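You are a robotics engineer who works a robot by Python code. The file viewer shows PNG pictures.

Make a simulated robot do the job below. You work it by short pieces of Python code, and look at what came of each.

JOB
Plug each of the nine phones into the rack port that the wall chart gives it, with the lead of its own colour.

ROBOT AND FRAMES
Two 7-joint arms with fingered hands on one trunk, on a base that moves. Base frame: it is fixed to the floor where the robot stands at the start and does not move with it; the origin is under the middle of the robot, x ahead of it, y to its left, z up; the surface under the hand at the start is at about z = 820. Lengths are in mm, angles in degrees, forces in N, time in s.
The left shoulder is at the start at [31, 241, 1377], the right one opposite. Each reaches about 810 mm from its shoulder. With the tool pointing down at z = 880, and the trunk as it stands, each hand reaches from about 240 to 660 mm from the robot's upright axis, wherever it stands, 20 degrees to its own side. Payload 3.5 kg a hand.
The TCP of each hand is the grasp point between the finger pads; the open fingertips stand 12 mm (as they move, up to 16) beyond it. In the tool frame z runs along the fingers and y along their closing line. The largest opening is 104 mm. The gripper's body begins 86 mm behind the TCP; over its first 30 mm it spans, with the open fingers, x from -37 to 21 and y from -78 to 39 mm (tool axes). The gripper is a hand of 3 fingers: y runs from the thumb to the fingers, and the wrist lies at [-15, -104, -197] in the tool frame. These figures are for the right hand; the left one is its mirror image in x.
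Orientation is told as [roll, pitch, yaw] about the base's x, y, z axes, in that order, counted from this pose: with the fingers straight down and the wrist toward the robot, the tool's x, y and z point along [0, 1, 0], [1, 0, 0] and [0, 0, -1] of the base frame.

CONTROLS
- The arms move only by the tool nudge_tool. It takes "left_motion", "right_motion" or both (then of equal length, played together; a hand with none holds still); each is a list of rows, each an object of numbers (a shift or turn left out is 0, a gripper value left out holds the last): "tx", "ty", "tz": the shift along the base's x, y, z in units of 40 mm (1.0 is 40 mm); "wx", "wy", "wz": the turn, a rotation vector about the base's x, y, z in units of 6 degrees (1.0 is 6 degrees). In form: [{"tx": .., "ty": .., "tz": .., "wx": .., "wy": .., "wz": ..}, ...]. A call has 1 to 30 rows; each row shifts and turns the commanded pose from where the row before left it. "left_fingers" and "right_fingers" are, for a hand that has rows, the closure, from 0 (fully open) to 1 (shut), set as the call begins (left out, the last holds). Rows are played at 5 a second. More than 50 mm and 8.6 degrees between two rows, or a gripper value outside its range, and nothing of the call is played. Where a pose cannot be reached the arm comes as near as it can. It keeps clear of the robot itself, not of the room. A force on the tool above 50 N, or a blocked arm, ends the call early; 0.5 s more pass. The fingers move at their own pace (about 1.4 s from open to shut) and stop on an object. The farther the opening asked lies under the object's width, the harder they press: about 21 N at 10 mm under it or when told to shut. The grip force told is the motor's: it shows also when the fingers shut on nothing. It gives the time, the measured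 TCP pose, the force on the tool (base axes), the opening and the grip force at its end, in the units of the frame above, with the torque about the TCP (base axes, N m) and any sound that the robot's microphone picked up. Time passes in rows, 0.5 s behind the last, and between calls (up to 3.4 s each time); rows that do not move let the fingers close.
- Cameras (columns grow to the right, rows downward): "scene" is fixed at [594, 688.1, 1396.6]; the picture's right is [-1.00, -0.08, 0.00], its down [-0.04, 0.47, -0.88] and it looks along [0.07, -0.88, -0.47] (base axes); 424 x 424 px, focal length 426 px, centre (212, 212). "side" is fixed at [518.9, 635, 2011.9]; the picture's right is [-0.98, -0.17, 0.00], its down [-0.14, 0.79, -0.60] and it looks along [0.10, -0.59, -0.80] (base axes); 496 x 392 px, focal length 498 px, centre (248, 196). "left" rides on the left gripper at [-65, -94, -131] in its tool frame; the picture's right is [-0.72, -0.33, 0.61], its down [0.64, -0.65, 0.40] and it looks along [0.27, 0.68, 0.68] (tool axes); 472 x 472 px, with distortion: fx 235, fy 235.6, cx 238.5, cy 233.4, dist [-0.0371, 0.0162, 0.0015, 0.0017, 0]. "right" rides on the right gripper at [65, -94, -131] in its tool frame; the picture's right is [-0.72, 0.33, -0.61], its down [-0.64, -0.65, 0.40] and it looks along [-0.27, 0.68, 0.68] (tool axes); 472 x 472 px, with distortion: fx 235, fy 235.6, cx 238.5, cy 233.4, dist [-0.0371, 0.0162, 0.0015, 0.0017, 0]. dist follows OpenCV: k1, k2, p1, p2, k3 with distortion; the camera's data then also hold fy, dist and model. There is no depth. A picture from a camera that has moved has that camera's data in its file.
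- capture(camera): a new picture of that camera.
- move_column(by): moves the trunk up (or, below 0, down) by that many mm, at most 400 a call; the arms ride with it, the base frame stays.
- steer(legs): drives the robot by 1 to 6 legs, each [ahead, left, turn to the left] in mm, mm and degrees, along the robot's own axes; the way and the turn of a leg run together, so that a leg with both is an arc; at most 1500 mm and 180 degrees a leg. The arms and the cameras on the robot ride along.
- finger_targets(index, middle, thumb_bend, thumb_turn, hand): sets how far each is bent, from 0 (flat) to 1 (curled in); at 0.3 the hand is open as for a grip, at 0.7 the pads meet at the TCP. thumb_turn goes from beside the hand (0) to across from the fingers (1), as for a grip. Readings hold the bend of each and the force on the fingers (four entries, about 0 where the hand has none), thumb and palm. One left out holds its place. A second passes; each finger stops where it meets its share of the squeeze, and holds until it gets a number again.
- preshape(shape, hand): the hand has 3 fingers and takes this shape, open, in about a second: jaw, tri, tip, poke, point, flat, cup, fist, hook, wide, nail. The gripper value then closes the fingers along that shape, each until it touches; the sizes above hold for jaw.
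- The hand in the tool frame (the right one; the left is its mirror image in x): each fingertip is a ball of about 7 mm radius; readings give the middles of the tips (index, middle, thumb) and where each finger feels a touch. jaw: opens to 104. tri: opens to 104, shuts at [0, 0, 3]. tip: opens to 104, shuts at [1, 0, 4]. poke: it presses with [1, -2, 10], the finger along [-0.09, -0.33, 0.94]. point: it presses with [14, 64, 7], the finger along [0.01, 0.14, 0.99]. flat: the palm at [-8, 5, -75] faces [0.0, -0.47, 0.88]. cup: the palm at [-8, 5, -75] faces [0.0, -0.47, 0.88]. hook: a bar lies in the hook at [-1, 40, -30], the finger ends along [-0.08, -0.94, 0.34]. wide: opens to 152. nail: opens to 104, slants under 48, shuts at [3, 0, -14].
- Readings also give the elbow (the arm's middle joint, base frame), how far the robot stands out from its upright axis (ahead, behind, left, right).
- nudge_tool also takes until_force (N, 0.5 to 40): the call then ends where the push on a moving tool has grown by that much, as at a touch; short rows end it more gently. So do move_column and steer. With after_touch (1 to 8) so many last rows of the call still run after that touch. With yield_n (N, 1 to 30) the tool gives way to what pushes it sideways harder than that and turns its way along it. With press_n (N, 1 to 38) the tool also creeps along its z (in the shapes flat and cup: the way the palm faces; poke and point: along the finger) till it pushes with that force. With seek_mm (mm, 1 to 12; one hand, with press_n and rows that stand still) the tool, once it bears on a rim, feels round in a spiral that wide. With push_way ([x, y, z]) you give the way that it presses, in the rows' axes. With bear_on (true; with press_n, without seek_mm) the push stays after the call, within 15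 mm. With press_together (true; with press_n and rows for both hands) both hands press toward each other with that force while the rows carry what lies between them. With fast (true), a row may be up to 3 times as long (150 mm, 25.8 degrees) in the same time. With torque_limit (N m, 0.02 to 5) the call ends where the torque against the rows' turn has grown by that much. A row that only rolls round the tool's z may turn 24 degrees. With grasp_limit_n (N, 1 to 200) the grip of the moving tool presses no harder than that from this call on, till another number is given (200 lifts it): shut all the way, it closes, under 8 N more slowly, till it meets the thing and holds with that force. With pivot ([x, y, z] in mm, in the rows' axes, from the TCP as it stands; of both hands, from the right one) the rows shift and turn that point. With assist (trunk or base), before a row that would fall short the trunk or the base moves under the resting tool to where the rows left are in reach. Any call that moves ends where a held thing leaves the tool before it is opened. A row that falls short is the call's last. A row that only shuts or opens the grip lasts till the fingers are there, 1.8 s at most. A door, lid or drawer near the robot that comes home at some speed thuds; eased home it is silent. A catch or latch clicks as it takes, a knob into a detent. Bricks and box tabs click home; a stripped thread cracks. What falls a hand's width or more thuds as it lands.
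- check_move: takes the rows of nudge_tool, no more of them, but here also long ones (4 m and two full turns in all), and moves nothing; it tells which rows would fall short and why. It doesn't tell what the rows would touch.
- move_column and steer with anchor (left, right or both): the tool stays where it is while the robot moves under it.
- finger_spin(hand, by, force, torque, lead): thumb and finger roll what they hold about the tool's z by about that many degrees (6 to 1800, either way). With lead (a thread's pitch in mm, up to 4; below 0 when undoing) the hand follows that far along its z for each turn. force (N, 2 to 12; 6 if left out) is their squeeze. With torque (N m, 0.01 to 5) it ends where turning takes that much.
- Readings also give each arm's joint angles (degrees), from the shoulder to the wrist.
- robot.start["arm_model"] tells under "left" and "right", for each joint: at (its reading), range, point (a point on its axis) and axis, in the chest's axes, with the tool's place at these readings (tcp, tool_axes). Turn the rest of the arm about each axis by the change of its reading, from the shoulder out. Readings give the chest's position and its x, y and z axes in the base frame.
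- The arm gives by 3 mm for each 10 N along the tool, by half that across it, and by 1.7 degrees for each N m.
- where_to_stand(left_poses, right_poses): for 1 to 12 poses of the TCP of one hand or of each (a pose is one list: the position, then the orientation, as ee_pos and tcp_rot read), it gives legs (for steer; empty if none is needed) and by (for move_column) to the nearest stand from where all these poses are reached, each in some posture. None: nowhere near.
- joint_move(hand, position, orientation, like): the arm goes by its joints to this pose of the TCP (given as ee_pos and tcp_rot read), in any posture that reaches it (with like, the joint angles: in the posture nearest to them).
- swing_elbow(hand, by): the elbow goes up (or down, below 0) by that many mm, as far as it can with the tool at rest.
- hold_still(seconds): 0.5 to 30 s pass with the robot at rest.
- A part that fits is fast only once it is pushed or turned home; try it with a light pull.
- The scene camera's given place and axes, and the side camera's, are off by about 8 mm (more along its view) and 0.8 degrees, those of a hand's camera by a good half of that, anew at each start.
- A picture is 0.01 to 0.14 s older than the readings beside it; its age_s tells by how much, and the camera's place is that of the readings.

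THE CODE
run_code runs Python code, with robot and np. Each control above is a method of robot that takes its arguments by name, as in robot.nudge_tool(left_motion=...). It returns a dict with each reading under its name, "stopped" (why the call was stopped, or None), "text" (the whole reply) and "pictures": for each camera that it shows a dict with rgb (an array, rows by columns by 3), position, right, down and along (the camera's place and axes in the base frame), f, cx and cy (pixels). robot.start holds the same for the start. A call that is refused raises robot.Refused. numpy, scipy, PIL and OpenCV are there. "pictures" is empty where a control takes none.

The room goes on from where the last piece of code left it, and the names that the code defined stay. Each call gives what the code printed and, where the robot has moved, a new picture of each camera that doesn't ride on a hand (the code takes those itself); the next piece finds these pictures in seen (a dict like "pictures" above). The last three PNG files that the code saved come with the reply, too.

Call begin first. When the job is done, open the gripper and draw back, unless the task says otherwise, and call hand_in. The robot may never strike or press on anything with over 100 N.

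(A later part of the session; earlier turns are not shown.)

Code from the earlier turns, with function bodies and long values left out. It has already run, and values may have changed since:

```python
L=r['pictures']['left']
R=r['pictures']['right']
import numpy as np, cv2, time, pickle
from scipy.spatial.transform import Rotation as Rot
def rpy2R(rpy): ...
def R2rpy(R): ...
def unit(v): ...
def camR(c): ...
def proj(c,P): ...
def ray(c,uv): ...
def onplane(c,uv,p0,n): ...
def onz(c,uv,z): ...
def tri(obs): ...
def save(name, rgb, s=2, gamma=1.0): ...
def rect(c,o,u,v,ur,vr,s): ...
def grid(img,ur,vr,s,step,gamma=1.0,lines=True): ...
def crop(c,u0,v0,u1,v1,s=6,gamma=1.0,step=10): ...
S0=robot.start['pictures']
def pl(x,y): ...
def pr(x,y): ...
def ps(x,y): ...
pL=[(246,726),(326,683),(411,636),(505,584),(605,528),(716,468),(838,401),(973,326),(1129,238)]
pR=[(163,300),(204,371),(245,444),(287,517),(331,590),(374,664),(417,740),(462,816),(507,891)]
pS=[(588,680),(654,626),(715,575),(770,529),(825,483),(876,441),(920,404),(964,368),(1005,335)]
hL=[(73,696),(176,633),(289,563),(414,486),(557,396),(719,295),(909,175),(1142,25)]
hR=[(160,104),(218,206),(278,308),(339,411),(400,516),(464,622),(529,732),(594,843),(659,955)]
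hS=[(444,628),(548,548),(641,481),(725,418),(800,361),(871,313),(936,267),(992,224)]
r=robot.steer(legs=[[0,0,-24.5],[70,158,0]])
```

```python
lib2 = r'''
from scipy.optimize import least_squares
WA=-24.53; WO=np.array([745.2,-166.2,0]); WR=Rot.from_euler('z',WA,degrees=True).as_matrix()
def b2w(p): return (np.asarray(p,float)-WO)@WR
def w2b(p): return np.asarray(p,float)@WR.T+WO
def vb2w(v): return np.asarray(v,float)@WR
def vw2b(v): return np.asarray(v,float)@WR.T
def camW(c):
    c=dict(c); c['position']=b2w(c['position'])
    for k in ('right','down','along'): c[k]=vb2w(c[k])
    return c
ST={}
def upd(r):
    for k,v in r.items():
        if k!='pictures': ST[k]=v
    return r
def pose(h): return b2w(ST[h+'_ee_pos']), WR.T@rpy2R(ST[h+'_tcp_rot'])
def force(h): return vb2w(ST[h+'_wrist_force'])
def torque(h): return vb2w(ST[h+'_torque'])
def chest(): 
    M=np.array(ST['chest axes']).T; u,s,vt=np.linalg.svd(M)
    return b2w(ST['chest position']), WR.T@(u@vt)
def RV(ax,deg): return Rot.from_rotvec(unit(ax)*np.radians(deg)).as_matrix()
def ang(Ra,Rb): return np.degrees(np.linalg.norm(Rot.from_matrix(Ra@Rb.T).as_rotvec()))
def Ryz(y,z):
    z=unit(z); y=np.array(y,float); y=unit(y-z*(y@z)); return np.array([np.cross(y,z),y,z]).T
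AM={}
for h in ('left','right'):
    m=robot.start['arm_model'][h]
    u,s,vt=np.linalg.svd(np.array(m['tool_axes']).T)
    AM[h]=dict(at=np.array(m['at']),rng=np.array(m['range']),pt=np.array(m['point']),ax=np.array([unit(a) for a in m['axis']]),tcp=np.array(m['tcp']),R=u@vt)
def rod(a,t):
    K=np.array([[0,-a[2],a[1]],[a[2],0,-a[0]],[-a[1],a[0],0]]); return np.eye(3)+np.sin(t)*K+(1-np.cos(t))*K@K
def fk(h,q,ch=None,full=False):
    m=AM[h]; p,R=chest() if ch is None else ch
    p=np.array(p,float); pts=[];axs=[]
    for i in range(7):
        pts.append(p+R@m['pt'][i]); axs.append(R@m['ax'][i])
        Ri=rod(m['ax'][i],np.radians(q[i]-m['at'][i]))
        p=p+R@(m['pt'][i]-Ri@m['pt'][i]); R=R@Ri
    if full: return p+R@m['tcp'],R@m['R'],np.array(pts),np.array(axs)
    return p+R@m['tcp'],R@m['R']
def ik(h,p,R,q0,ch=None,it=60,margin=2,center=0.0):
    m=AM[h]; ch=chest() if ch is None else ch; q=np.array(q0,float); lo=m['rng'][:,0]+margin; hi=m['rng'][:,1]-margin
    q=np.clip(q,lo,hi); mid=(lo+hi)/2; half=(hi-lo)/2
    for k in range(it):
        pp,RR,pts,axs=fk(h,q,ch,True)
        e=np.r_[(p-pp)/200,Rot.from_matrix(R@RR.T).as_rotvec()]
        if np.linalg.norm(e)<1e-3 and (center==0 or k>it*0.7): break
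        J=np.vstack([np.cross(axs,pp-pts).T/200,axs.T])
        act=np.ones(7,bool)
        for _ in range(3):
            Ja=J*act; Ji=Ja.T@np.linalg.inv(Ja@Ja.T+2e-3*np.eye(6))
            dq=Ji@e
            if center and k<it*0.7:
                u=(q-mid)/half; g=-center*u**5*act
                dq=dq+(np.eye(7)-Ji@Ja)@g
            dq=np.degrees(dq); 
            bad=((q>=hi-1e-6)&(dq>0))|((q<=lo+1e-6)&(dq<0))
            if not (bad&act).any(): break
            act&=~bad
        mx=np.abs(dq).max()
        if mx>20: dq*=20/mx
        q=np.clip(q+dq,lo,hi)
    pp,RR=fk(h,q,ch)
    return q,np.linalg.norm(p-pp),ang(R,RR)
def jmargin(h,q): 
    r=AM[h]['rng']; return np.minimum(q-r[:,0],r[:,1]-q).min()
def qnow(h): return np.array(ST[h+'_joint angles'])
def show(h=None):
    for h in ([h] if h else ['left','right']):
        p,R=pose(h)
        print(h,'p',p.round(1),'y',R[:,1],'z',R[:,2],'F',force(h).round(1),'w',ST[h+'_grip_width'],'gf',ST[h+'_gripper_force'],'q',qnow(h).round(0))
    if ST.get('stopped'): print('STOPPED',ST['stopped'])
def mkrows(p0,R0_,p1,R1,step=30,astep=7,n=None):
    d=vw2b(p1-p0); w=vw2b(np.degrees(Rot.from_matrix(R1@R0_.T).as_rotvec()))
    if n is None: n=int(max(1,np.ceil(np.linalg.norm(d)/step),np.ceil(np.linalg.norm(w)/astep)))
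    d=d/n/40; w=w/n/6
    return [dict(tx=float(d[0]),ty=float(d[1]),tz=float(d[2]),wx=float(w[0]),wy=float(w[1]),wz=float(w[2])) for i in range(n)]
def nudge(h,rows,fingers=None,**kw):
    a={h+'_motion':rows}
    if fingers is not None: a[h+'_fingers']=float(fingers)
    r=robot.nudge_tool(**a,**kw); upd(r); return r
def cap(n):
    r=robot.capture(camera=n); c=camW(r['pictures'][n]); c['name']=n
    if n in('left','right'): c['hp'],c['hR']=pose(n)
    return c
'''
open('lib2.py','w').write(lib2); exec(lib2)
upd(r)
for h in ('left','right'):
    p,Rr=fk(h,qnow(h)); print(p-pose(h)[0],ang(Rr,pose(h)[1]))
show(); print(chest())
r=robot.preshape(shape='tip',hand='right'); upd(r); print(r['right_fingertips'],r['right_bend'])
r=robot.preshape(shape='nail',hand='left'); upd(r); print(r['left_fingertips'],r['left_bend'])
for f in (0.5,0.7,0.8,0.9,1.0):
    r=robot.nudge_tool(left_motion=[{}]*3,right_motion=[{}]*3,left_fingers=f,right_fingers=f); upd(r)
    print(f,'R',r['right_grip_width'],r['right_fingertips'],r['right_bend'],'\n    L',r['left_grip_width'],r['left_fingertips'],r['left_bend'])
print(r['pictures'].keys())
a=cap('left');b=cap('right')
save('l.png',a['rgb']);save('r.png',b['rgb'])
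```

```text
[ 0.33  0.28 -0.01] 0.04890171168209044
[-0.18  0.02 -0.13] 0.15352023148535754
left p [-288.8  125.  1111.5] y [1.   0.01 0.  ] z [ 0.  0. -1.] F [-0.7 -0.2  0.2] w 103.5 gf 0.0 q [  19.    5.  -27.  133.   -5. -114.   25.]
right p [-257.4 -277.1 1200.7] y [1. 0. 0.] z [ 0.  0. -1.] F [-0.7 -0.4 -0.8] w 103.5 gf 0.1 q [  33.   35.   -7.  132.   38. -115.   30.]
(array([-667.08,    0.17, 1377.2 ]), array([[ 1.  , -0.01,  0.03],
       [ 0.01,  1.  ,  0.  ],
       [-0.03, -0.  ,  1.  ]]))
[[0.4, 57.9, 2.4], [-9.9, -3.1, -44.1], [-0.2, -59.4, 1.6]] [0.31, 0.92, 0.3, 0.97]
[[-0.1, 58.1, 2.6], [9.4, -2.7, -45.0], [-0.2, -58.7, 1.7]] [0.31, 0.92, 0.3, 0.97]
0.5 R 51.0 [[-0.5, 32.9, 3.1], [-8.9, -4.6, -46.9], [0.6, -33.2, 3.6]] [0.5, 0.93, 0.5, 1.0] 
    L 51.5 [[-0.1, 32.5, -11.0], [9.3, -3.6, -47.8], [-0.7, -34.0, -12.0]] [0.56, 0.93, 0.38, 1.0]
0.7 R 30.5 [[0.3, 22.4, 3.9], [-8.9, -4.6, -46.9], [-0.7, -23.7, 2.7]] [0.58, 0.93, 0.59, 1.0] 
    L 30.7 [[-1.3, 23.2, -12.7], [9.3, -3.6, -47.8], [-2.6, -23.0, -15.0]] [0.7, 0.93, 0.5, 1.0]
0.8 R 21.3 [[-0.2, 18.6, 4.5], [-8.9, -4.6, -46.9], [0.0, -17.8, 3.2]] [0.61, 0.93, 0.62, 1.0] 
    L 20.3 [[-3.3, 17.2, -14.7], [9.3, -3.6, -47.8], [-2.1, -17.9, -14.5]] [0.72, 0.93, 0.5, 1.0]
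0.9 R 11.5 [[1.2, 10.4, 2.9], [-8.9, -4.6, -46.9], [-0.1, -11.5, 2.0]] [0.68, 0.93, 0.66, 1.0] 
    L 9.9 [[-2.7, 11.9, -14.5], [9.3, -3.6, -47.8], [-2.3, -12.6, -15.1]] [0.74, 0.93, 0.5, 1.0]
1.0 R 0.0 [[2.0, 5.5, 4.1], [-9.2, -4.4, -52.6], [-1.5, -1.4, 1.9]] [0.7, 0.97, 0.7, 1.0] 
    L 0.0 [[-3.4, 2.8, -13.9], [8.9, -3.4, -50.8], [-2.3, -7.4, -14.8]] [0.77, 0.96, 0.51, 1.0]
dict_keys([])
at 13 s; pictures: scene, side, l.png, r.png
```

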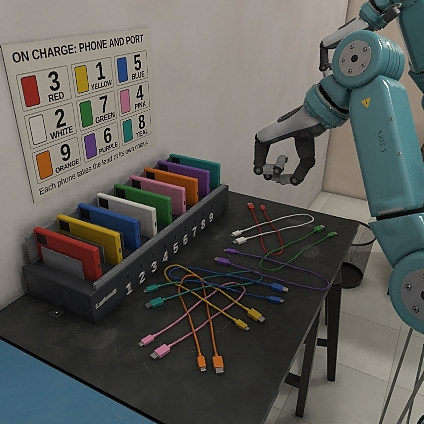

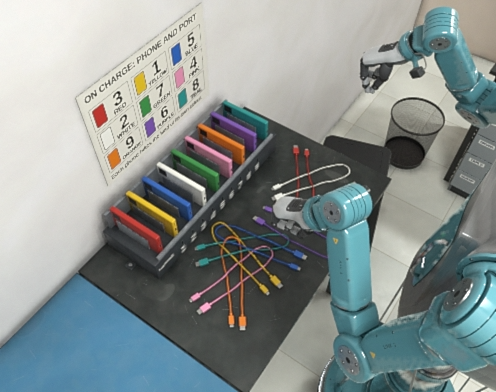

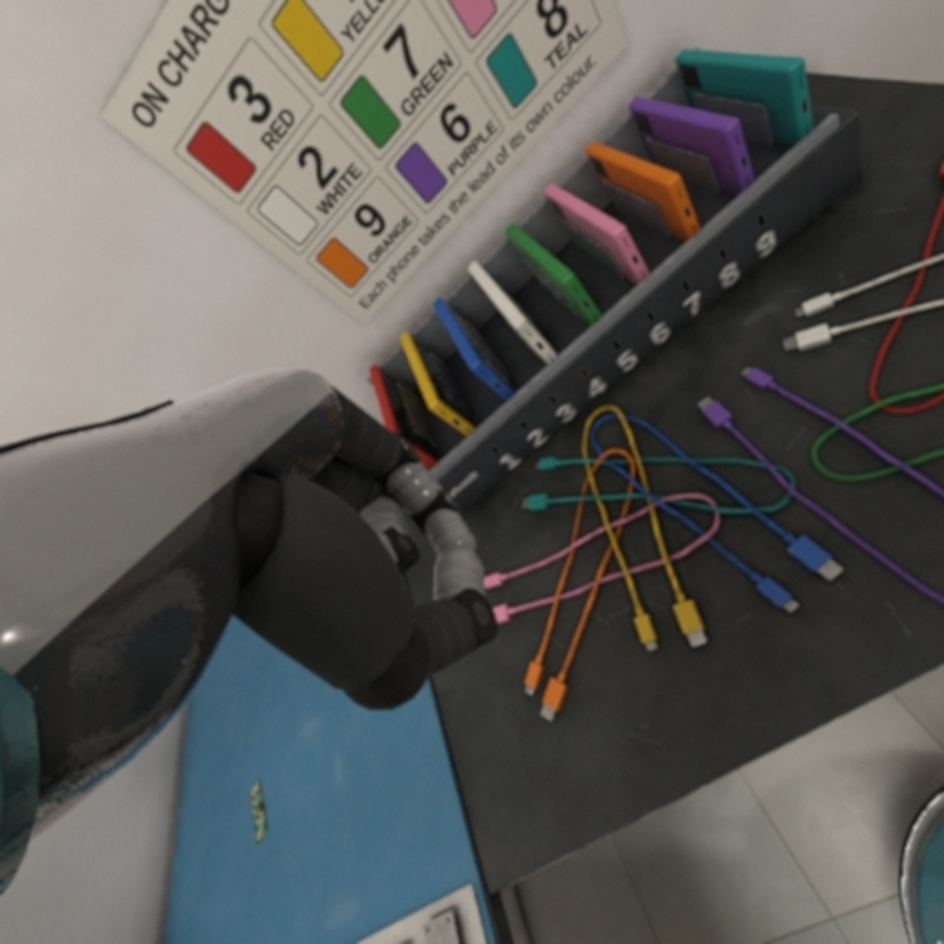

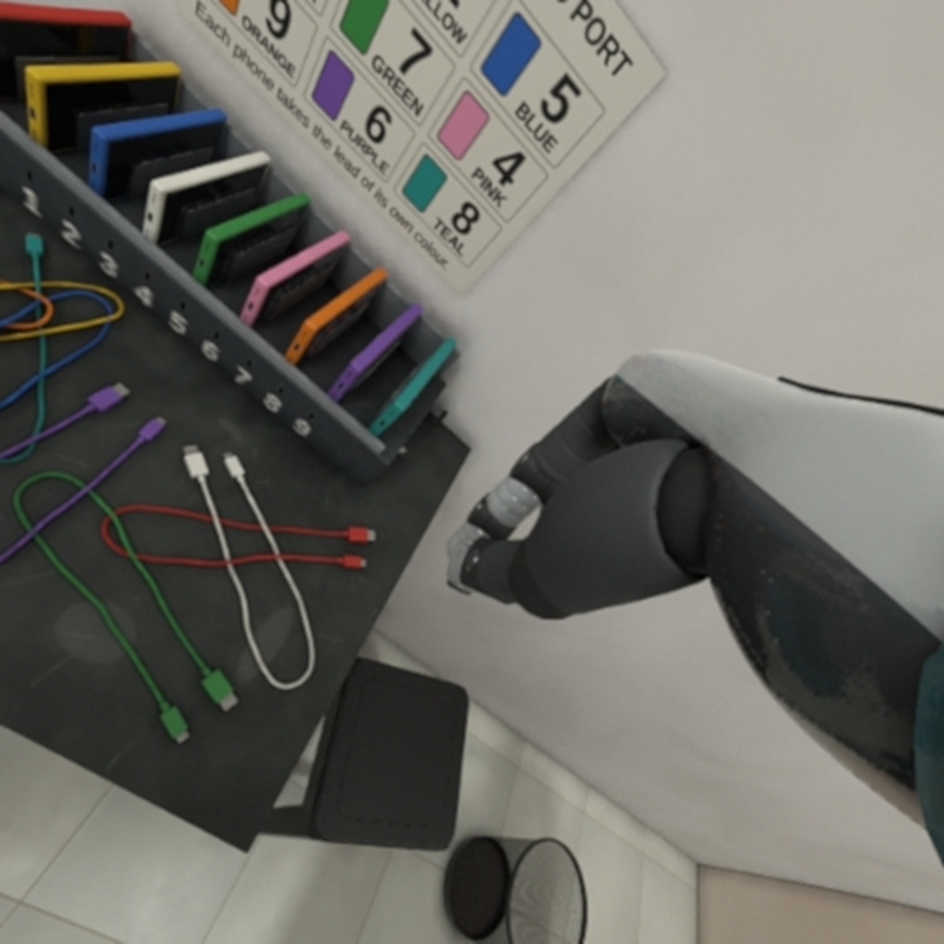

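```python
r=robot.preshape(shape='tip',hand='left'); upd(r)
r=robot.move_column(by=-100); upd(r); show(); print(chest(), r['trunk travel left (down, up)'], r['stands out'])
def insR(phi,ydown=True,tilt=0):
    # hand comes from the right for phi>0 (z points forward-left)
    z=RV([0,0,1],phi)@np.array([1.,0,0]); y=np.array([0,0,-1. if ydown else 1.])
    return Ryz(y,z)
rng=np.random.default_rng(0)
def bestik(h,p,R,ch=None,n=8):
    best=None
    for k in range(n):
        q0=qnow(h) if k==0 else rng.uniform(AM[h]['rng'][:,0],AM[h]['rng'][:,1])*0.6+0.4*qnow(h)
        q,e,a=ik(h,p,R,q0,ch,center=0.3)
        if e<1.5 and a<0.7:
            m=jmargin(h,q)
            if best is None or m>best[0]: best=(m,q)
    return best
t=time.time()
for cz in (1277,1200):
  for cx in (-667,-600):
    ch=(np.array([cx,0,cz]),chest()[1])
    for phi in (-40,0,40):
        for y in (176,0,-176):
            b=bestik('right',np.array([-25,y,867.]),insR(phi),ch,4)
            print(cz,cx,phi,y,None if b is None else (round(b[0]),b[1].round(0)))
print(time.time()-t)
```

```text
left p [-289.7  124.9 1014.1] y [1.   0.01 0.  ] z [ 0.  0. -1.] F [-0.2 -0.8  0.9] w 98.7 gf 0.0 q [  17.   -1.  -25.  137.  -12. -114.   18.]
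right p [-258.8 -277.3 1102.4] y [1. 0. 0.] z [ 0.  0. -1.] F [ 0.6 -0.4 -0.6] w 0.0 gf 21.1 q [  34.   40.   -8.  136.   42. -113.   36.]
(array([-651.58,   -0.79, 1279.  ]), array([[ 1.  , -0.01,  0.08],
       [ 0.01,  1.  ,  0.  ],
       [-0.08, -0.  ,  1.  ]])) [-372.0, 382.0] [462.0, 240.0, 299.0, 508.0]
1277 -667 -40 176 None
1277 -667 -40 0 None
1277 -667 -40 -176 None
1277 -667 0 176 None
1277 -667 0 0 (7, array([ 57., -16., -81.,  22.,  -4., -37., -95.]))
1277 -667 0 -176 (44, array([ 55.,  21., -83.,  62.,   1., -41., -97.]))
1277 -667 40 176 None
1277 -667 40 0 (14, array([ 42.,  -9., -11.,  39.,  37., -34., 132.]))
1277 -667 40 -176 (46, array([ 47.,  24., -52.,  48., -87.,  28., -55.]))
1277 -600 -40 176 None
1277 -600 -40 0 None
1277 -600 -40 -176 (25, array([ 54.,   2., -80.,  49.,  -1., -79., -73.]))
1277 -600 0 176 None
1277 -600 0 0 (23, array([ 51.,  -0., -84.,  59.,  -8., -59., -92.]))
1277 -600 0 -176 (53, array([ 50.,  30., -84.,  82.,  -6., -52., -92.]))
1277 -600 40 176 (2, array([  58.,  -21.,  -95.,   21., -150.,   12.,   43.]))
1277 -600 40 0 (16, array([  37.,   12.,  -53.,   68., -148.,   29.,    1.]))
1277 -600 40 -176 (44, array([  64.,   41., -103.,   73.,  -13.,   -1.,  -93.]))
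1200 -667 -40 176 None
1200 -667 -40 0 None
1200 -667 -40 -176 (20, array([ 66.,  -3., -81.,  37.,   9., -74., -82.]))
1200 -667 0 176 None
1200 -667 0 0 (21, array([ 64.,  -2., -86.,  53.,   8., -57., -99.]))
1200 -667 0 -176 (51, array([  63.,   28.,  -85.,   78.,   10.,  -51., -101.]))
1200 -667 40 176 None
1200 -667 40 0 (34, array([  62.,   15.,  -79.,   61., -130.,   25.,   15.]))
1200 -667 40 -176 (61, array([ 65.,  38., -85.,  67., -84.,  18., -27.]))
1200 -600 -40 176 None
1200 -600 -40 0 None
1200 -600 -40 -176 (24, array([ 64.,  10., -88.,  68.,  11., -91., -73.]))
1200 -600 0 176 None
1200 -600 0 0 (28, array([ 61.,   5., -88.,  76.,   4., -71., -93.]))
1200 -600 0 -176 (48, array([ 60.,  35., -87.,  96.,   5., -61., -95.]))
1200 -600 40 176 (15, array([  69.,   -8., -100.,   53.,   26.,  -29., -121.]))
1200 -600 40 0 (47, array([  71.,   24.,  -99.,   84.,   22.,  -27., -120.]))
1200 -600 40 -176 (29, array([ 22.,   6.,   4.,  88.,  41., -67., 134.]))
5.027932643890381
at 16 s; pictures: scene, side
```

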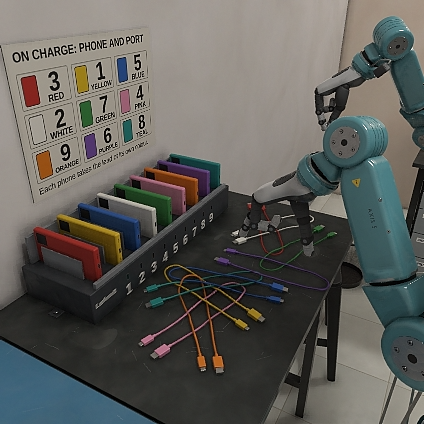

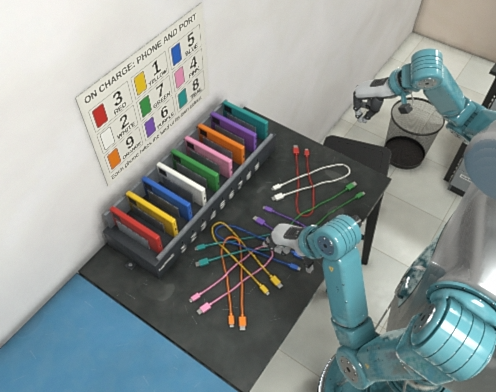

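```python
lib3 = r'''
TAB=820.0
CAMT={'right':dict(p=np.array([65,-94,-131.]),R=camR(dict(right=[-0.7184,0.3261,-0.6144],down=[-0.6417,-0.6515,0.4046],along=[-0.2683,0.6849,0.6775]))),
      'left':dict(p=np.array([-65,-94,-131.]),R=camR(dict(right=[-0.721,-0.3257,0.6116],down=[0.6395,-0.6525,0.4065],along=[0.2667,0.6842,0.6788])))}
def camat(h,p,R):
    M=CAMT[h]['R']@R.T
    return dict(position=p+R@CAMT[h]['p'],right=M[0],down=M[1],along=M[2],f=235.,fy=235.6,cx=238.5,cy=233.4,dist=np.array([-0.0371,0.0162,0.0015,0.0017,0]))
HS=np.array([[0,10,3,8],[0,-10,3,8],[2,24,-15,11],[4,36,-42,13],[-10,30,-42,13],[-9,0,-46,10],[0,25,-72,20],[-12,20,-72,18],[-4,-8,-92,27],[-10,-38,-118,32],
  [0,-24,-20,12],[0,-32,-45,16],[0,-36,-72,20],[-15,-66,-147,42],[-15,-104,-197,52],[65,-94,-131,24],[40,-90,-145,18]],float)
def hand_s(h,p,R):
    S=HS[:,:3]*([1,1,1] if h=='right' else [-1,1,1]); return p+S@R.T,HS[:,3]
def arm_s(h,q,ch=None):
    p,R,pts,axs=fk(h,q,ch,True); P,r=hand_s(h,p,R)
    t=np.linspace(0,1,6)[:,None]
    A=pts[3]+(pts[5]-pts[3])*t; B=pts[1]+(pts[3]-pts[1])*t
    return np.vstack([P,A,B]),np.r_[r,np.full(6,55),np.full(6,60)]
BOX=[((-365,-395,0),(200,1500,TAB)),((0,-272,0),(200,272,900)),((9,-250,0),(200,250,968)),((185,-2000,0),(400,2000,3000))]
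def clear(P,r,boxes=None):
    out=np.full(len(P),1e9)
    for lo,hi in (BOX if boxes is None else boxes):
        lo=np.array(lo);hi=np.array(hi); d=np.maximum(lo-P,P-hi)
        out=np.minimum(out,np.linalg.norm(np.maximum(d,0),axis=1)+np.minimum(d.max(1),0)-r)
    return out
def other(h): return 'left' if h=='right' else 'right'
def pairclear(P,r,P2,r2): return (np.linalg.norm(P[:,None]-P2[None],axis=2)-r[:,None]-r2[None]).min()
def interp(p0,Ra,p1,Rb,t):
    w=Rot.from_matrix(Rb@Ra.T).as_rotvec(); return p0+(p1-p0)*t,Rot.from_rotvec(w*t).as_matrix()@Ra
def pathclear(h,p0,Ra,p1,Rb,n=12,skip0=True):
    P2,r2=arm_s(other(h),qnow(other(h))); a=[];b=[]
    for t in np.linspace(0,1,n+1)[1 if skip0 else 0:]:
        p,R=interp(p0,Ra,p1,Rb,t); P,r=hand_s(h,p,R); a.append(clear(P,r).min()); b.append(pairclear(P,r,P2,r2))
    return min(a),min(b)
def check(h,rows):
    r=robot.check_move(**{h+'_motion':rows}); return r
def goto(h,p,R=None,step=30,astep=7,minc=5,fix=1,fingers=None,quiet=False,chk=True,**kw):
    p0,Ra=pose(h); R=Ra if R is None else R; p=np.asarray(p,float)
    a,b=pathclear(h,p0,Ra,p,R)
    if a<minc or b<10: raise Exception('clearance env %.0f other %.0f'%(a,b))
    rows=mkrows(p0,Ra,p,R,step,astep)
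    if chk and (np.linalg.norm(p-p0)>40 or ang(R,Ra)>10):
        c=check(h,mkrows(p0,Ra,p,R,n=min(30,len(rows))))
        if not chkok(c): raise Exception('reach: '+c['text'])
    for i in range(0,len(rows),30):
        r=nudge(h,rows[i:i+30],fingers,**kw)
        if r['stopped']: print('STOPPED',r['stopped']); return r
    for k in range(fix):
        p0,Ra=pose(h)
        if np.linalg.norm(p0-p)>0.7 or ang(Ra,R)>0.5: r=nudge(h,mkrows(p0,Ra,p,R,step,astep))
    p0,Ra=pose(h)
    if np.linalg.norm(p0-p)>2.5 or ang(Ra,R)>1.5: print('OFF',h,(p0-p).round(1),round(ang(Ra,R),1))
    return r
def jmove(h,p,R,like=None):
    a=dict(hand=h,position=[float(x) for x in w2b(p)],orientation=[float(x) for x in R2rpy(WR@R)])
    if like is not None: a['like']=[float(x) for x in like]
    r=robot.joint_move(**a); upd(r)
    if r['stopped']: print('STOPPED',r['stopped'])
    return r
'''
open('lib3.py','w').write(lib3); exec(lib3)
p,Rr=pose('left')
c=check('left',mkrows(p,Rr,p+[0,150,100],Rr)); print(c)
c=check('left',mkrows(p,Rr,p+[600,150,100],Rr)); print(c)
a=cap('right'); b=camat('right',*pose('right')); print(a['position']-b['position'],a['along']-b['along'],a['right']-b['right'])
a=cap('left'); b=camat('left',*pose('left')); print(a['position']-b['position'],a['along']-b['along'],a['right']-b['right'])
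```

```text
{'stopped': None, 'text': "left hand would fall short: row 1, 2, 3, 4, 5, 6, 7 (row 1: the arm would meet the robot's body; short by 7.0 mm and 0.0 degrees; another posture of the arm reaches the last pose; with assist the robot looks for a place from which the rows are in reach)\nleft fingertips at the last pose, as now bent (base frame): [[650.0, 178.0, 1110.0], [597.0, 213.0, 1159.0], [543.0, 228.0, 1110.0]]", 'left hand would fall short': "row 1, 2, 3, 4, 5, 6, 7 (row 1: the arm would meet the robot's body; short by 7.0 mm and 0.0 degrees; another posture of the arm reaches the last pose; with assist the robot looks for a place from which the rows are in reach)", 'left fingertips at the last pose, as now bent (base frame)': [[650.0, 178.0, 1110.0], [597.0, 213.0, 1159.0], [543.0, 228.0, 1110.0]], 'pictures': {}}
{'stopped': None, 'text': 'left hand would fall short: row 13, 14, 15, 16, 17, 18, 19, 20, 21 (row 13: the arm is stretched; short by 30.0 mm and 0.0 degrees; no clear posture reaches the last pose from here; it does with the base 300.0 mm ahead and 0.0 to the left and the trunk moved by -150.0; with assist the robot looks for a place from which the rows are in reach)\nleft fingertips at the last pose, as now bent (base frame): [[1197.0, -72.0, 1111.0], [1143.0, -37.0, 1160.0], [1089.0, -22.0, 1111.0]]', 'left hand would fall short': 'row 13, 14, 15, 16, 17, 18, 19, 20, 21 (row 13: the arm is stretched; short by 30.0 mm and 0.0 degrees; no clear posture reaches the last pose from here; it does with the base 300.0 mm ahead and 0.0 to the left and the trunk moved by -150.0; with assist the robot looks for a place from which the rows are in reach)', 'left fingertips at the last pose, as now bent (base frame)': [[1197.0, -72.0, 1111.0], [1143.0, -37.0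, 1160.0], [1089.0, -22.0, 1111.0]], 'pictures': {}}
[ 0.32 -0.86  0.56] [-0.  0. -0.] [ 0. -0. -0.]
[ 2.04  1.77 -1.24] [-0.  0. -0.] [-0.  0. -0.]
at 16 s; pictures: scene, side
```

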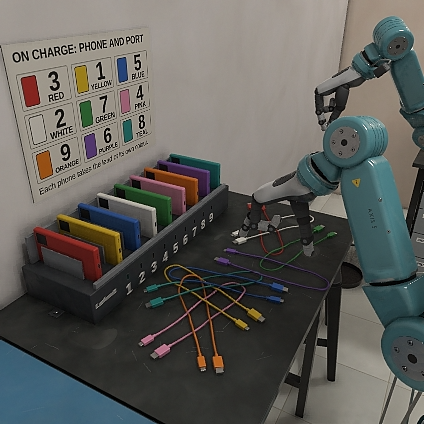

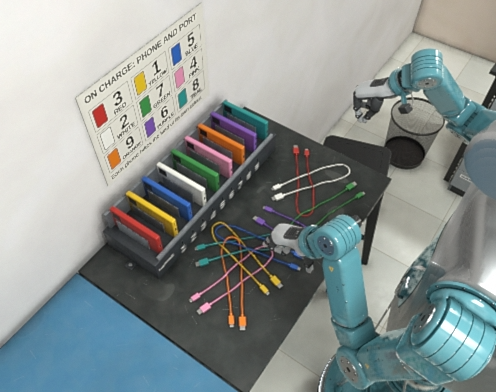

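```python
def chkok(c): return 'would fall short' not in c['text']
def still(t=0.5): return upd(robot.hold_still(seconds=t))
still()
for h in ('left','right'):
    a=cap(h); b=camat(h,*pose(h)); print(a['position']-b['position'],(a['along']-b['along'])*1000,(a['right']-b['right'])*1000)
    p,Rr=pose(h); print((a['position']-p)@Rr, (camR(a)@Rr).round(4).tolist())
p,Rr=pose('left')
Rp=RV([0,1,0],-20)@Rr
c=check('left',mkrows(p,Rr,p+[100,150,50],Rp)); print(c['text'])
```

```text
[0.36 1.1  0.5 ] [-0.65  0.94 -0.22] [-0.41  0.75 -0.71]
[ -63.9   -93.64 -131.5 ] [[-0.7202, -0.3262, 0.6123], [0.64, -0.6529, 0.405], [0.2677, 0.6836, 0.679]]
[ 0.26 -1.   -0.4 ] [-1.46  0.99 -1.89] [ 2.97  0.72 -0.76]
[  63.99  -93.74 -130.6 ] [[-0.7178, 0.3291, -0.6136], [-0.6429, -0.6516, 0.4026], [-0.2673, 0.6834, 0.6793]]
every row is in reach
left fingertips at the last pose, as now bent (base frame): [[738.0, 138.0, 1080.0], [673.0, 178.0, 1105.0], [638.0, 184.0, 1040.0]]
at 17 s; pictures: scene, side
```

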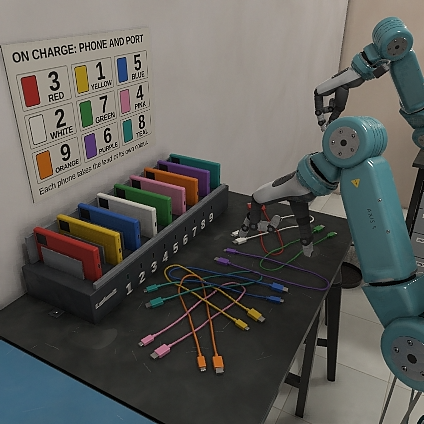

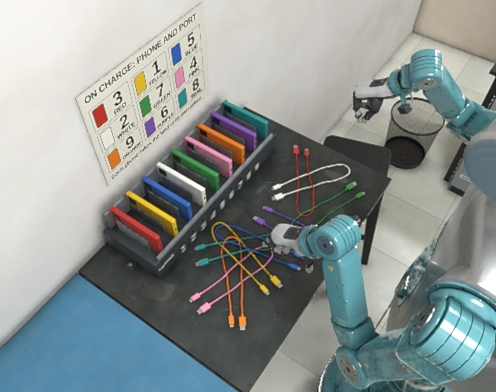

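```python
CAMT['right']['p']=np.array([64.2,-93.7,-131.]); CAMT['left']['p']=np.array([-64.2,-93.7,-131.])
lib4 = r'''
def align(a,b):
    a=unit(a);b=unit(b); v=np.cross(a,b); s=np.linalg.norm(v)
    return np.eye(3) if s<1e-9 else rod(v/s,np.arctan2(s,a@b))
def lookcands(h,C,T,uvs,nroll=24):
    c0=camat(h,np.zeros(3),np.eye(3)); C=np.asarray(C,float); d=unit(np.asarray(T,float)-C); out=[]
    for uv in uvs:
        if h=='left': uv=(477-uv[0],uv[1])
        Ra=align(ray(c0,uv),d)
        for k in range(nroll):
            R=RV(d,360*k/nroll)@Ra; out.append((C-R@CAMT[h]['p'],R))
    return out
def track(h,p0,Ra,p1,Rb,q,n=None,ch=None):
    if n is None: n=int(max(2,ang(Ra,Rb)/20,np.linalg.norm(p1-p0)/100))
    mm=999
    for t in np.linspace(0,1,n+1)[1:]:
        p,R=interp(p0,Ra,p1,Rb,t); q,e,a=ik(h,p,R,q,ch,it=20,center=0.2)
        if e>2 or a>1: return None,-1
        mm=min(mm,jmargin(h,q))
    return q,mm
def look(h,C,T,uvs=[(170,170)],minc=20,go=True,maxang=130,**kw):
    p0,Ra=pose(h); cs=lookcands(h,C,T,uvs); cs.sort(key=lambda c:ang(c[1],Ra)); res=[]
    P2,r2=arm_s(other(h),qnow(other(h)))
    for p,R in cs:
        if ang(R,Ra)>maxang: break
        P,r=hand_s(h,p,R)
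        if clear(P,r).min()<minc or pairclear(P,r,P2,r2)<25: continue
        a,b=pathclear(h,p0,Ra,p,R)
        if a<min(minc,10) or b<20: continue
        q,m=track(h,p0,Ra,p,R,qnow(h))
        if q is None: continue
        P,r=arm_s(h,q)
        if clear(P,r)[-12:].min()<15 or pairclear(P,r,P2,r2)<15: continue
        res.append((ang(R,Ra)-2*min(jmargin(h,q),25),p,R))
        if len(res)>=5: break
    res.sort(key=lambda x:x[0])
    for s,p,R in res:
        if chkok(check(h,mkrows(p0,Ra,p,R,n=10))):
            if go:
                goto(h,p,R,chk=False,fix=0,**kw); still(0.5); return cap(h)
            return p,R
    print('no look pose',len(res)); return None
'''
open('lib4.py','w').write(lib4); exec(lib4)
p,Rr=pose('left')
goto('left',p+[100,150,50],Rp,fingers=0.9); still(); show('left')
CAL=[]
CAL.append(cap('left'))
c=look('right',[-260,-120,1080],[0,-60,890],fingers=0.9); CAL.append(c); save('a.png',c['rgb'])
c=look('right',[-190,-100,930],[0,-60,880]); CAL.append(c); save('b.png',c['rgb'])
show('right')
```

```text
left p [-188.1  275.5 1060.6] y [0.94 0.01 0.35] z [ 0.35  0.   -0.94] F [-0.1 -0.3  0. ] w 8.6 gf 0.0 q [ 18.  22.  -1. 132.  15. -85.  16.]
no look pose 0
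Traceback (most recent call last):
  File "code10", line 52, in <module>
    c=look('right',[-190,-100,930],[0,-60,880]); CAL.append(c); save('b.png',c['rgb'])
                                                                             ~^^^^^^^
TypeError: 'NoneType' object is not subscriptable
at 22 s; pictures: scene, side, a.png
```

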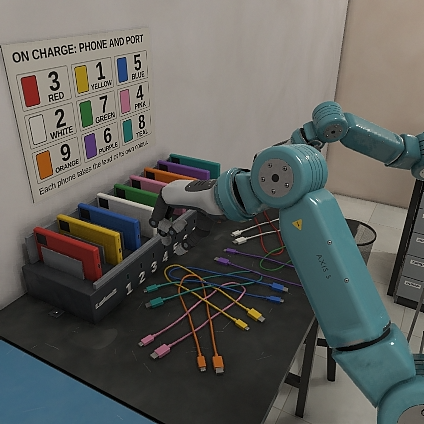

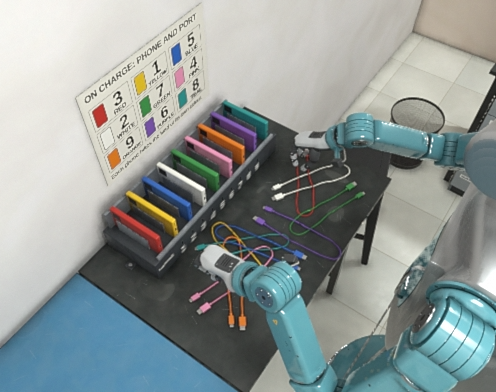

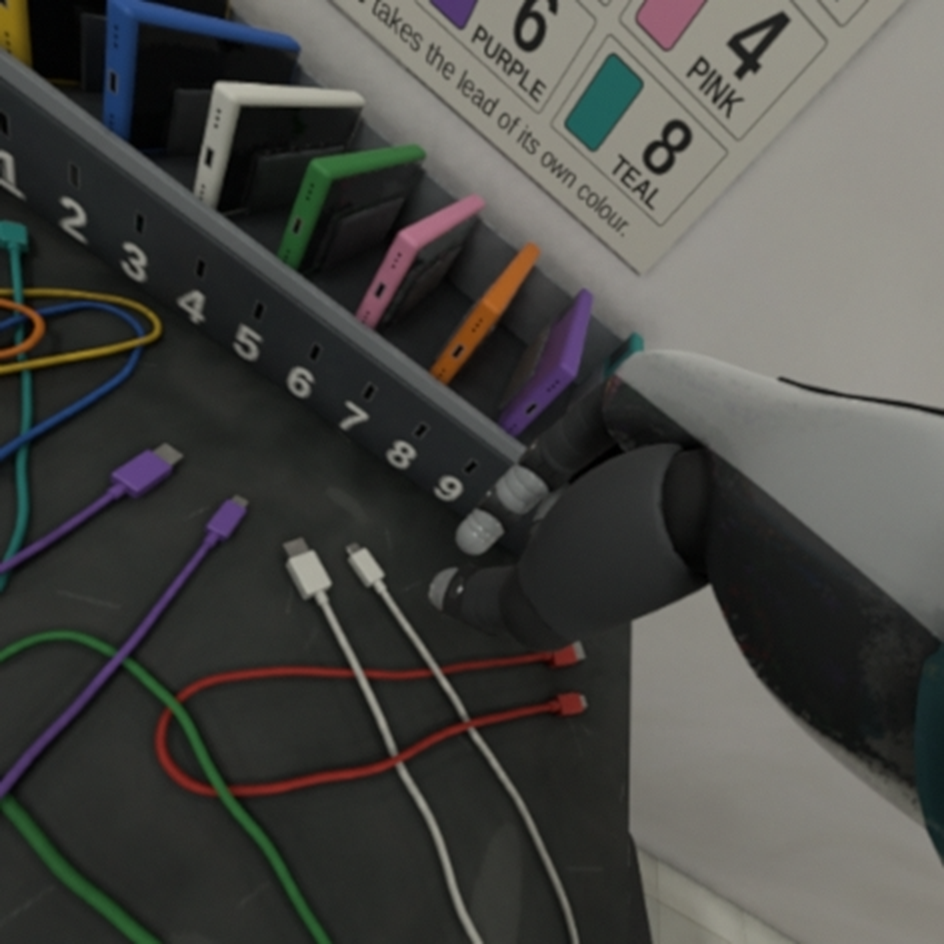

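```python
CAL=[c for c in CAL if c is not None]
c=look('right',[-190,-88,930],[0,-88,867],uvs=[(120,130),(150,100),(100,180)]); 
if c: CAL.append(c); save('a.png',c['rgb'])
show('right')
c=look('right',[-160,-88,900],[0,-88,867],uvs=[(90,100),(150,70),(70,180)],minc=15); 
if c: CAL.append(c); save('b.png',c['rgb'])
show('right')
c=CAL[-1]
ur=(-100,230);vr=(820,980)
save('c.png',grid(rect(c,[0,0,0],[0,-1,0],[0,0,1],ur,vr,4),ur,vr,4,20,0.55,False),1)
```

```text
right p [ -75.9 -196.5  855.5] y [ 0.85 -0.29  0.44] z [ 0.41 -0.17 -0.9 ] F [ 0.7 -0.4  0.2] w 11.5 gf 0.0 q [ 28.  13. -38.  78. -34. -58.  70.]
right p [ -50.1 -217.3  862.6] y [ 0.77 -0.23  0.59] z [ 0.49 -0.37 -0.79] F [ 0.7  0.8 -0.6] w 11.5 gf 0.1 q [ 32.   9. -41.  65. -51. -58.  78.]
<string>:54: RuntimeWarning: overflow encountered in cast
at 26 s; pictures: scene, side, a.png, b.png, c.png
```

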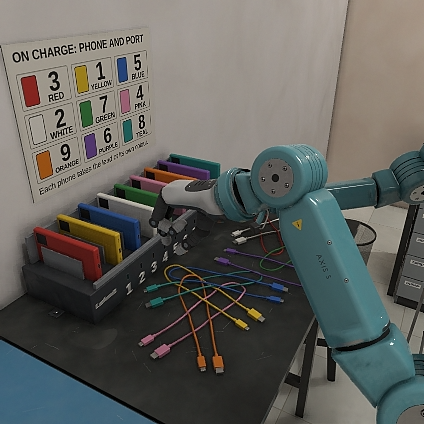

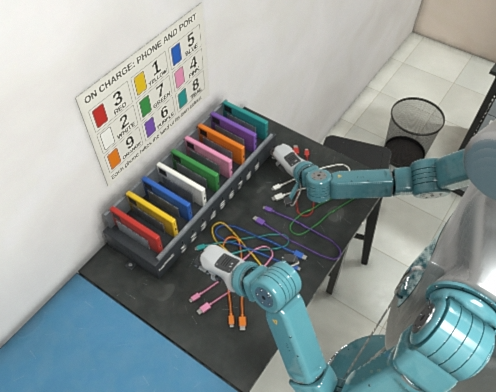

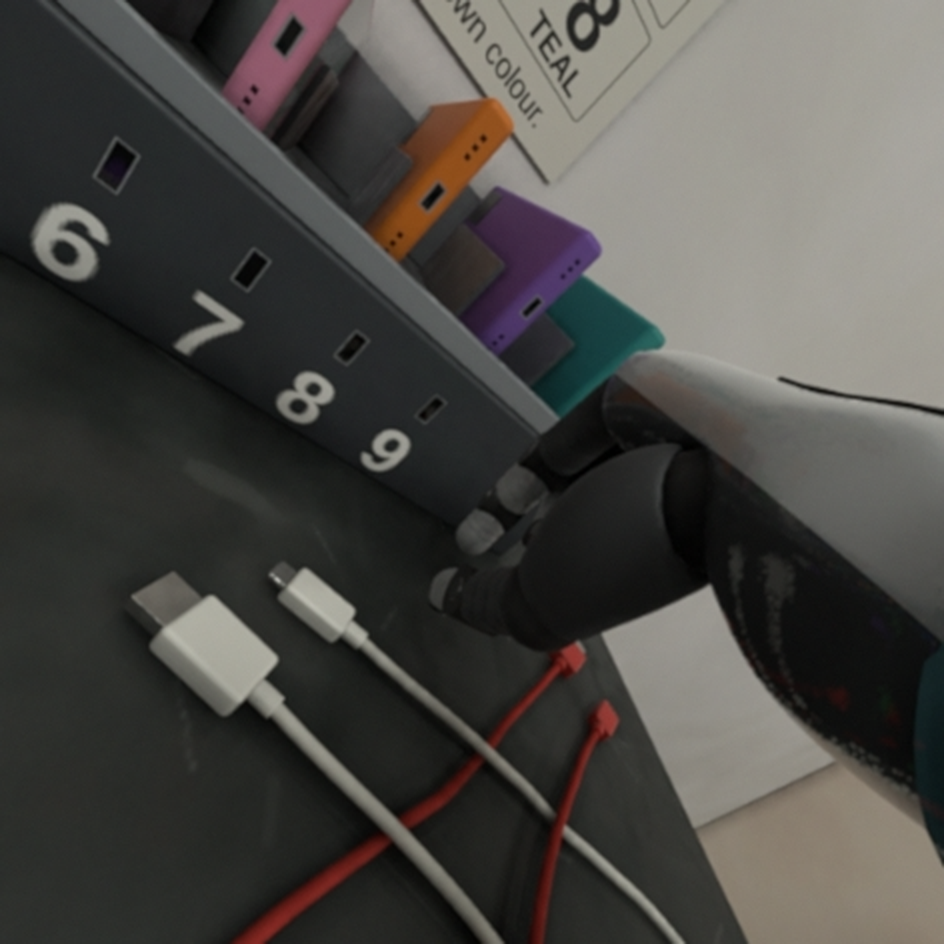

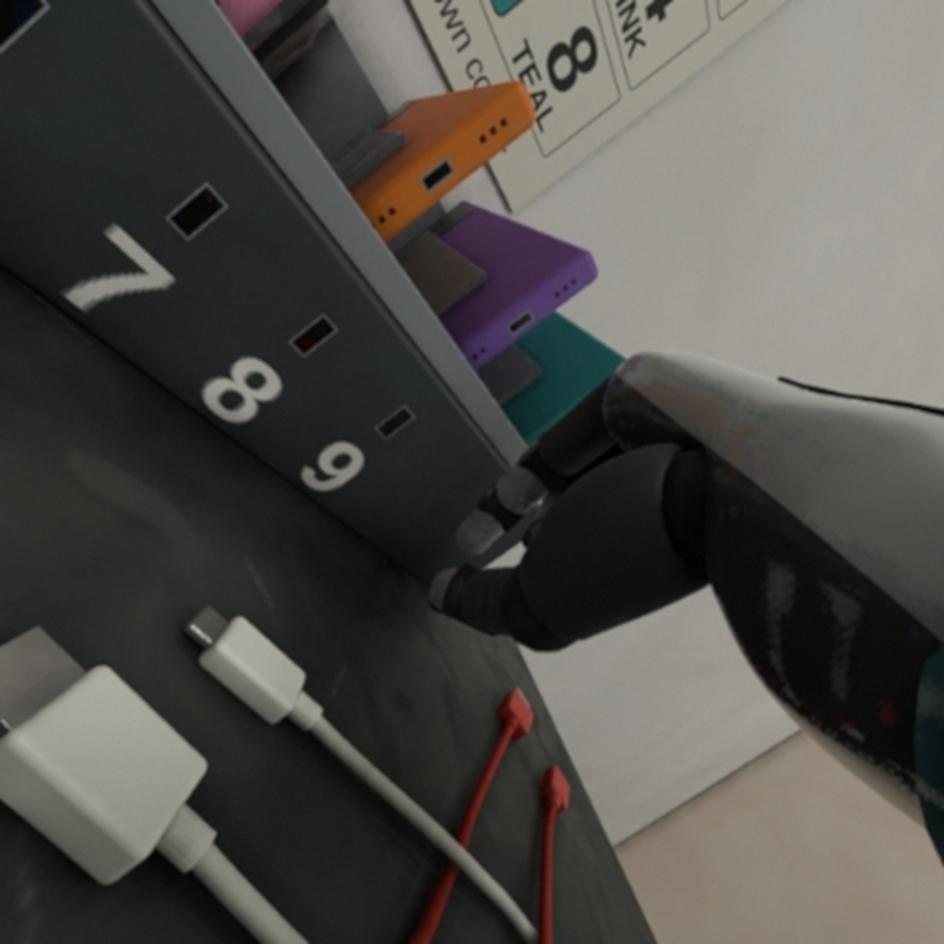

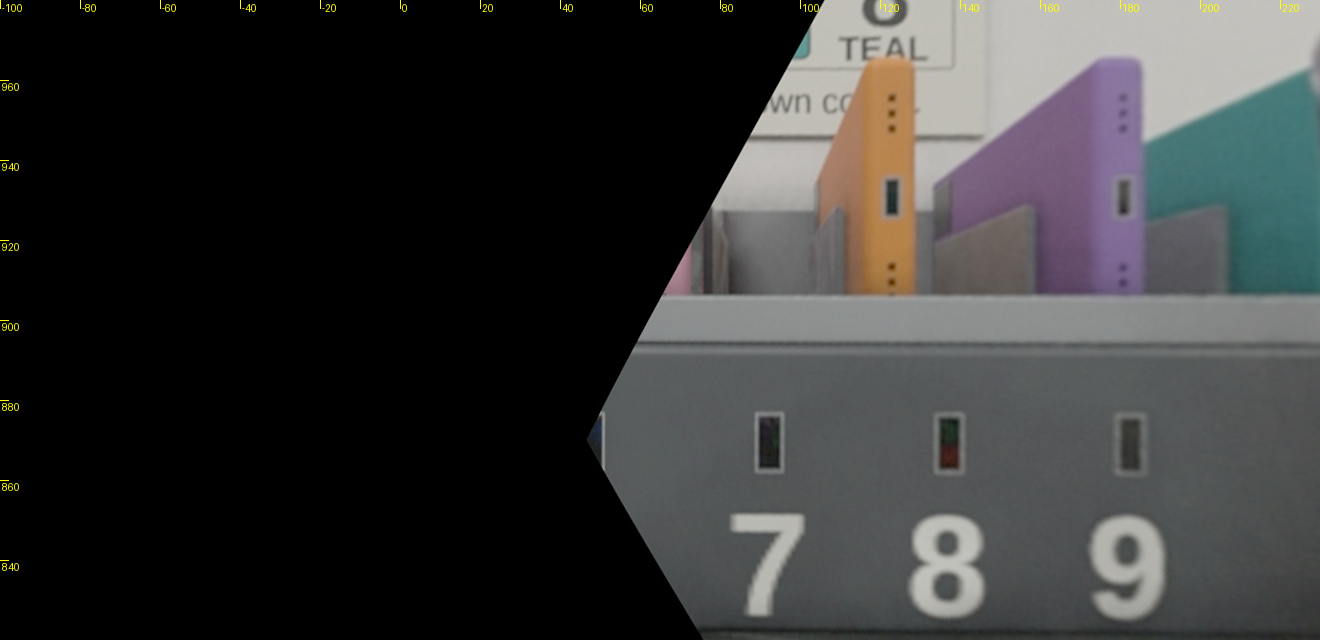

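```python
def L2(h,C,T,uvs,**kw):
    c=look(h,C,T,uvs,**kw)
    if c: CAL.append(c)
    return c
p,Rr=pose('right'); goto('right',p+[-30,0,70],fix=0)
L2('right',[-190,-40,980],[0,-40,880],[(150,150)])
L2('right',[-200,-200,980],[0,-130,880],[(130,280)])
L2('right',[-200,-150,1050],[0,-100,880],[(280,110)])
L2('right',[-160,-260,1020],[0,-120,880],[(130,200)])
L2('right',[-280,-130,1000],[0,-60,880],[(150,340)])
show('right')
L2('left',[-260,120,1080],[0,60,890],[(170,170)])
L2('left',[-190,110,950],[0,110,867],[(130,150)])
L2('left',[-190,40,980],[0,40,880],[(150,150)])
L2('left',[-200,200,980],[0,130,880],[(130,280)])
L2('left',[-200,150,1050],[0,100,880],[(280,110)])
L2('left',[-160,260,1020],[0,120,880],[(130,200)])
L2('left',[-280,130,1000],[0,60,880],[(150,340)])
show('left')
def montage(imgs,nc):
    h=max(i.shape[0] for i in imgs); w=max(i.shape[1] for i in imgs); nr=(len(imgs)+nc-1)//nc
    M=np.zeros((nr*h,nc*w,3),np.uint8)
    for k,i in enumerate(imgs): M[k//nc*h:k//nc*h+i.shape[0],k%nc*w:k%nc*w+i.shape[1]]=i
    return M
save('a.png',montage([c['rgb'] for c in CAL],4),0.8)
ur=(-280,280);vr=(815,975)
save('b.png',montage([grid(rect(c,[0,0,0],[0,-1,0],[0,0,1],ur,vr,1.2),ur,vr,1.2,44,0.6,False) for c in CAL],2),1)
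print(len(CAL))
```

```text
right p [-109.9 -142.7  972.4] y [ 0.63 -0.36  0.68] z [ 0.74  0.53 -0.41] F [ 0.6 -0.7 -0.6] w 11.5 gf 0.0 q [  6.   8. -11.  95.  -8.  -0.  53.]
left p [-109.8  146.9  966.9] y [0.64 0.43 0.64] z [ 0.75 -0.53 -0.39] F [ 0.1 -0.2 -0.3] w 8.5 gf 0.1 q [  5.   5. -10.  94.  -7.   0.  54.]
16
at 55 s; pictures: scene, side, a.png, b.png
```

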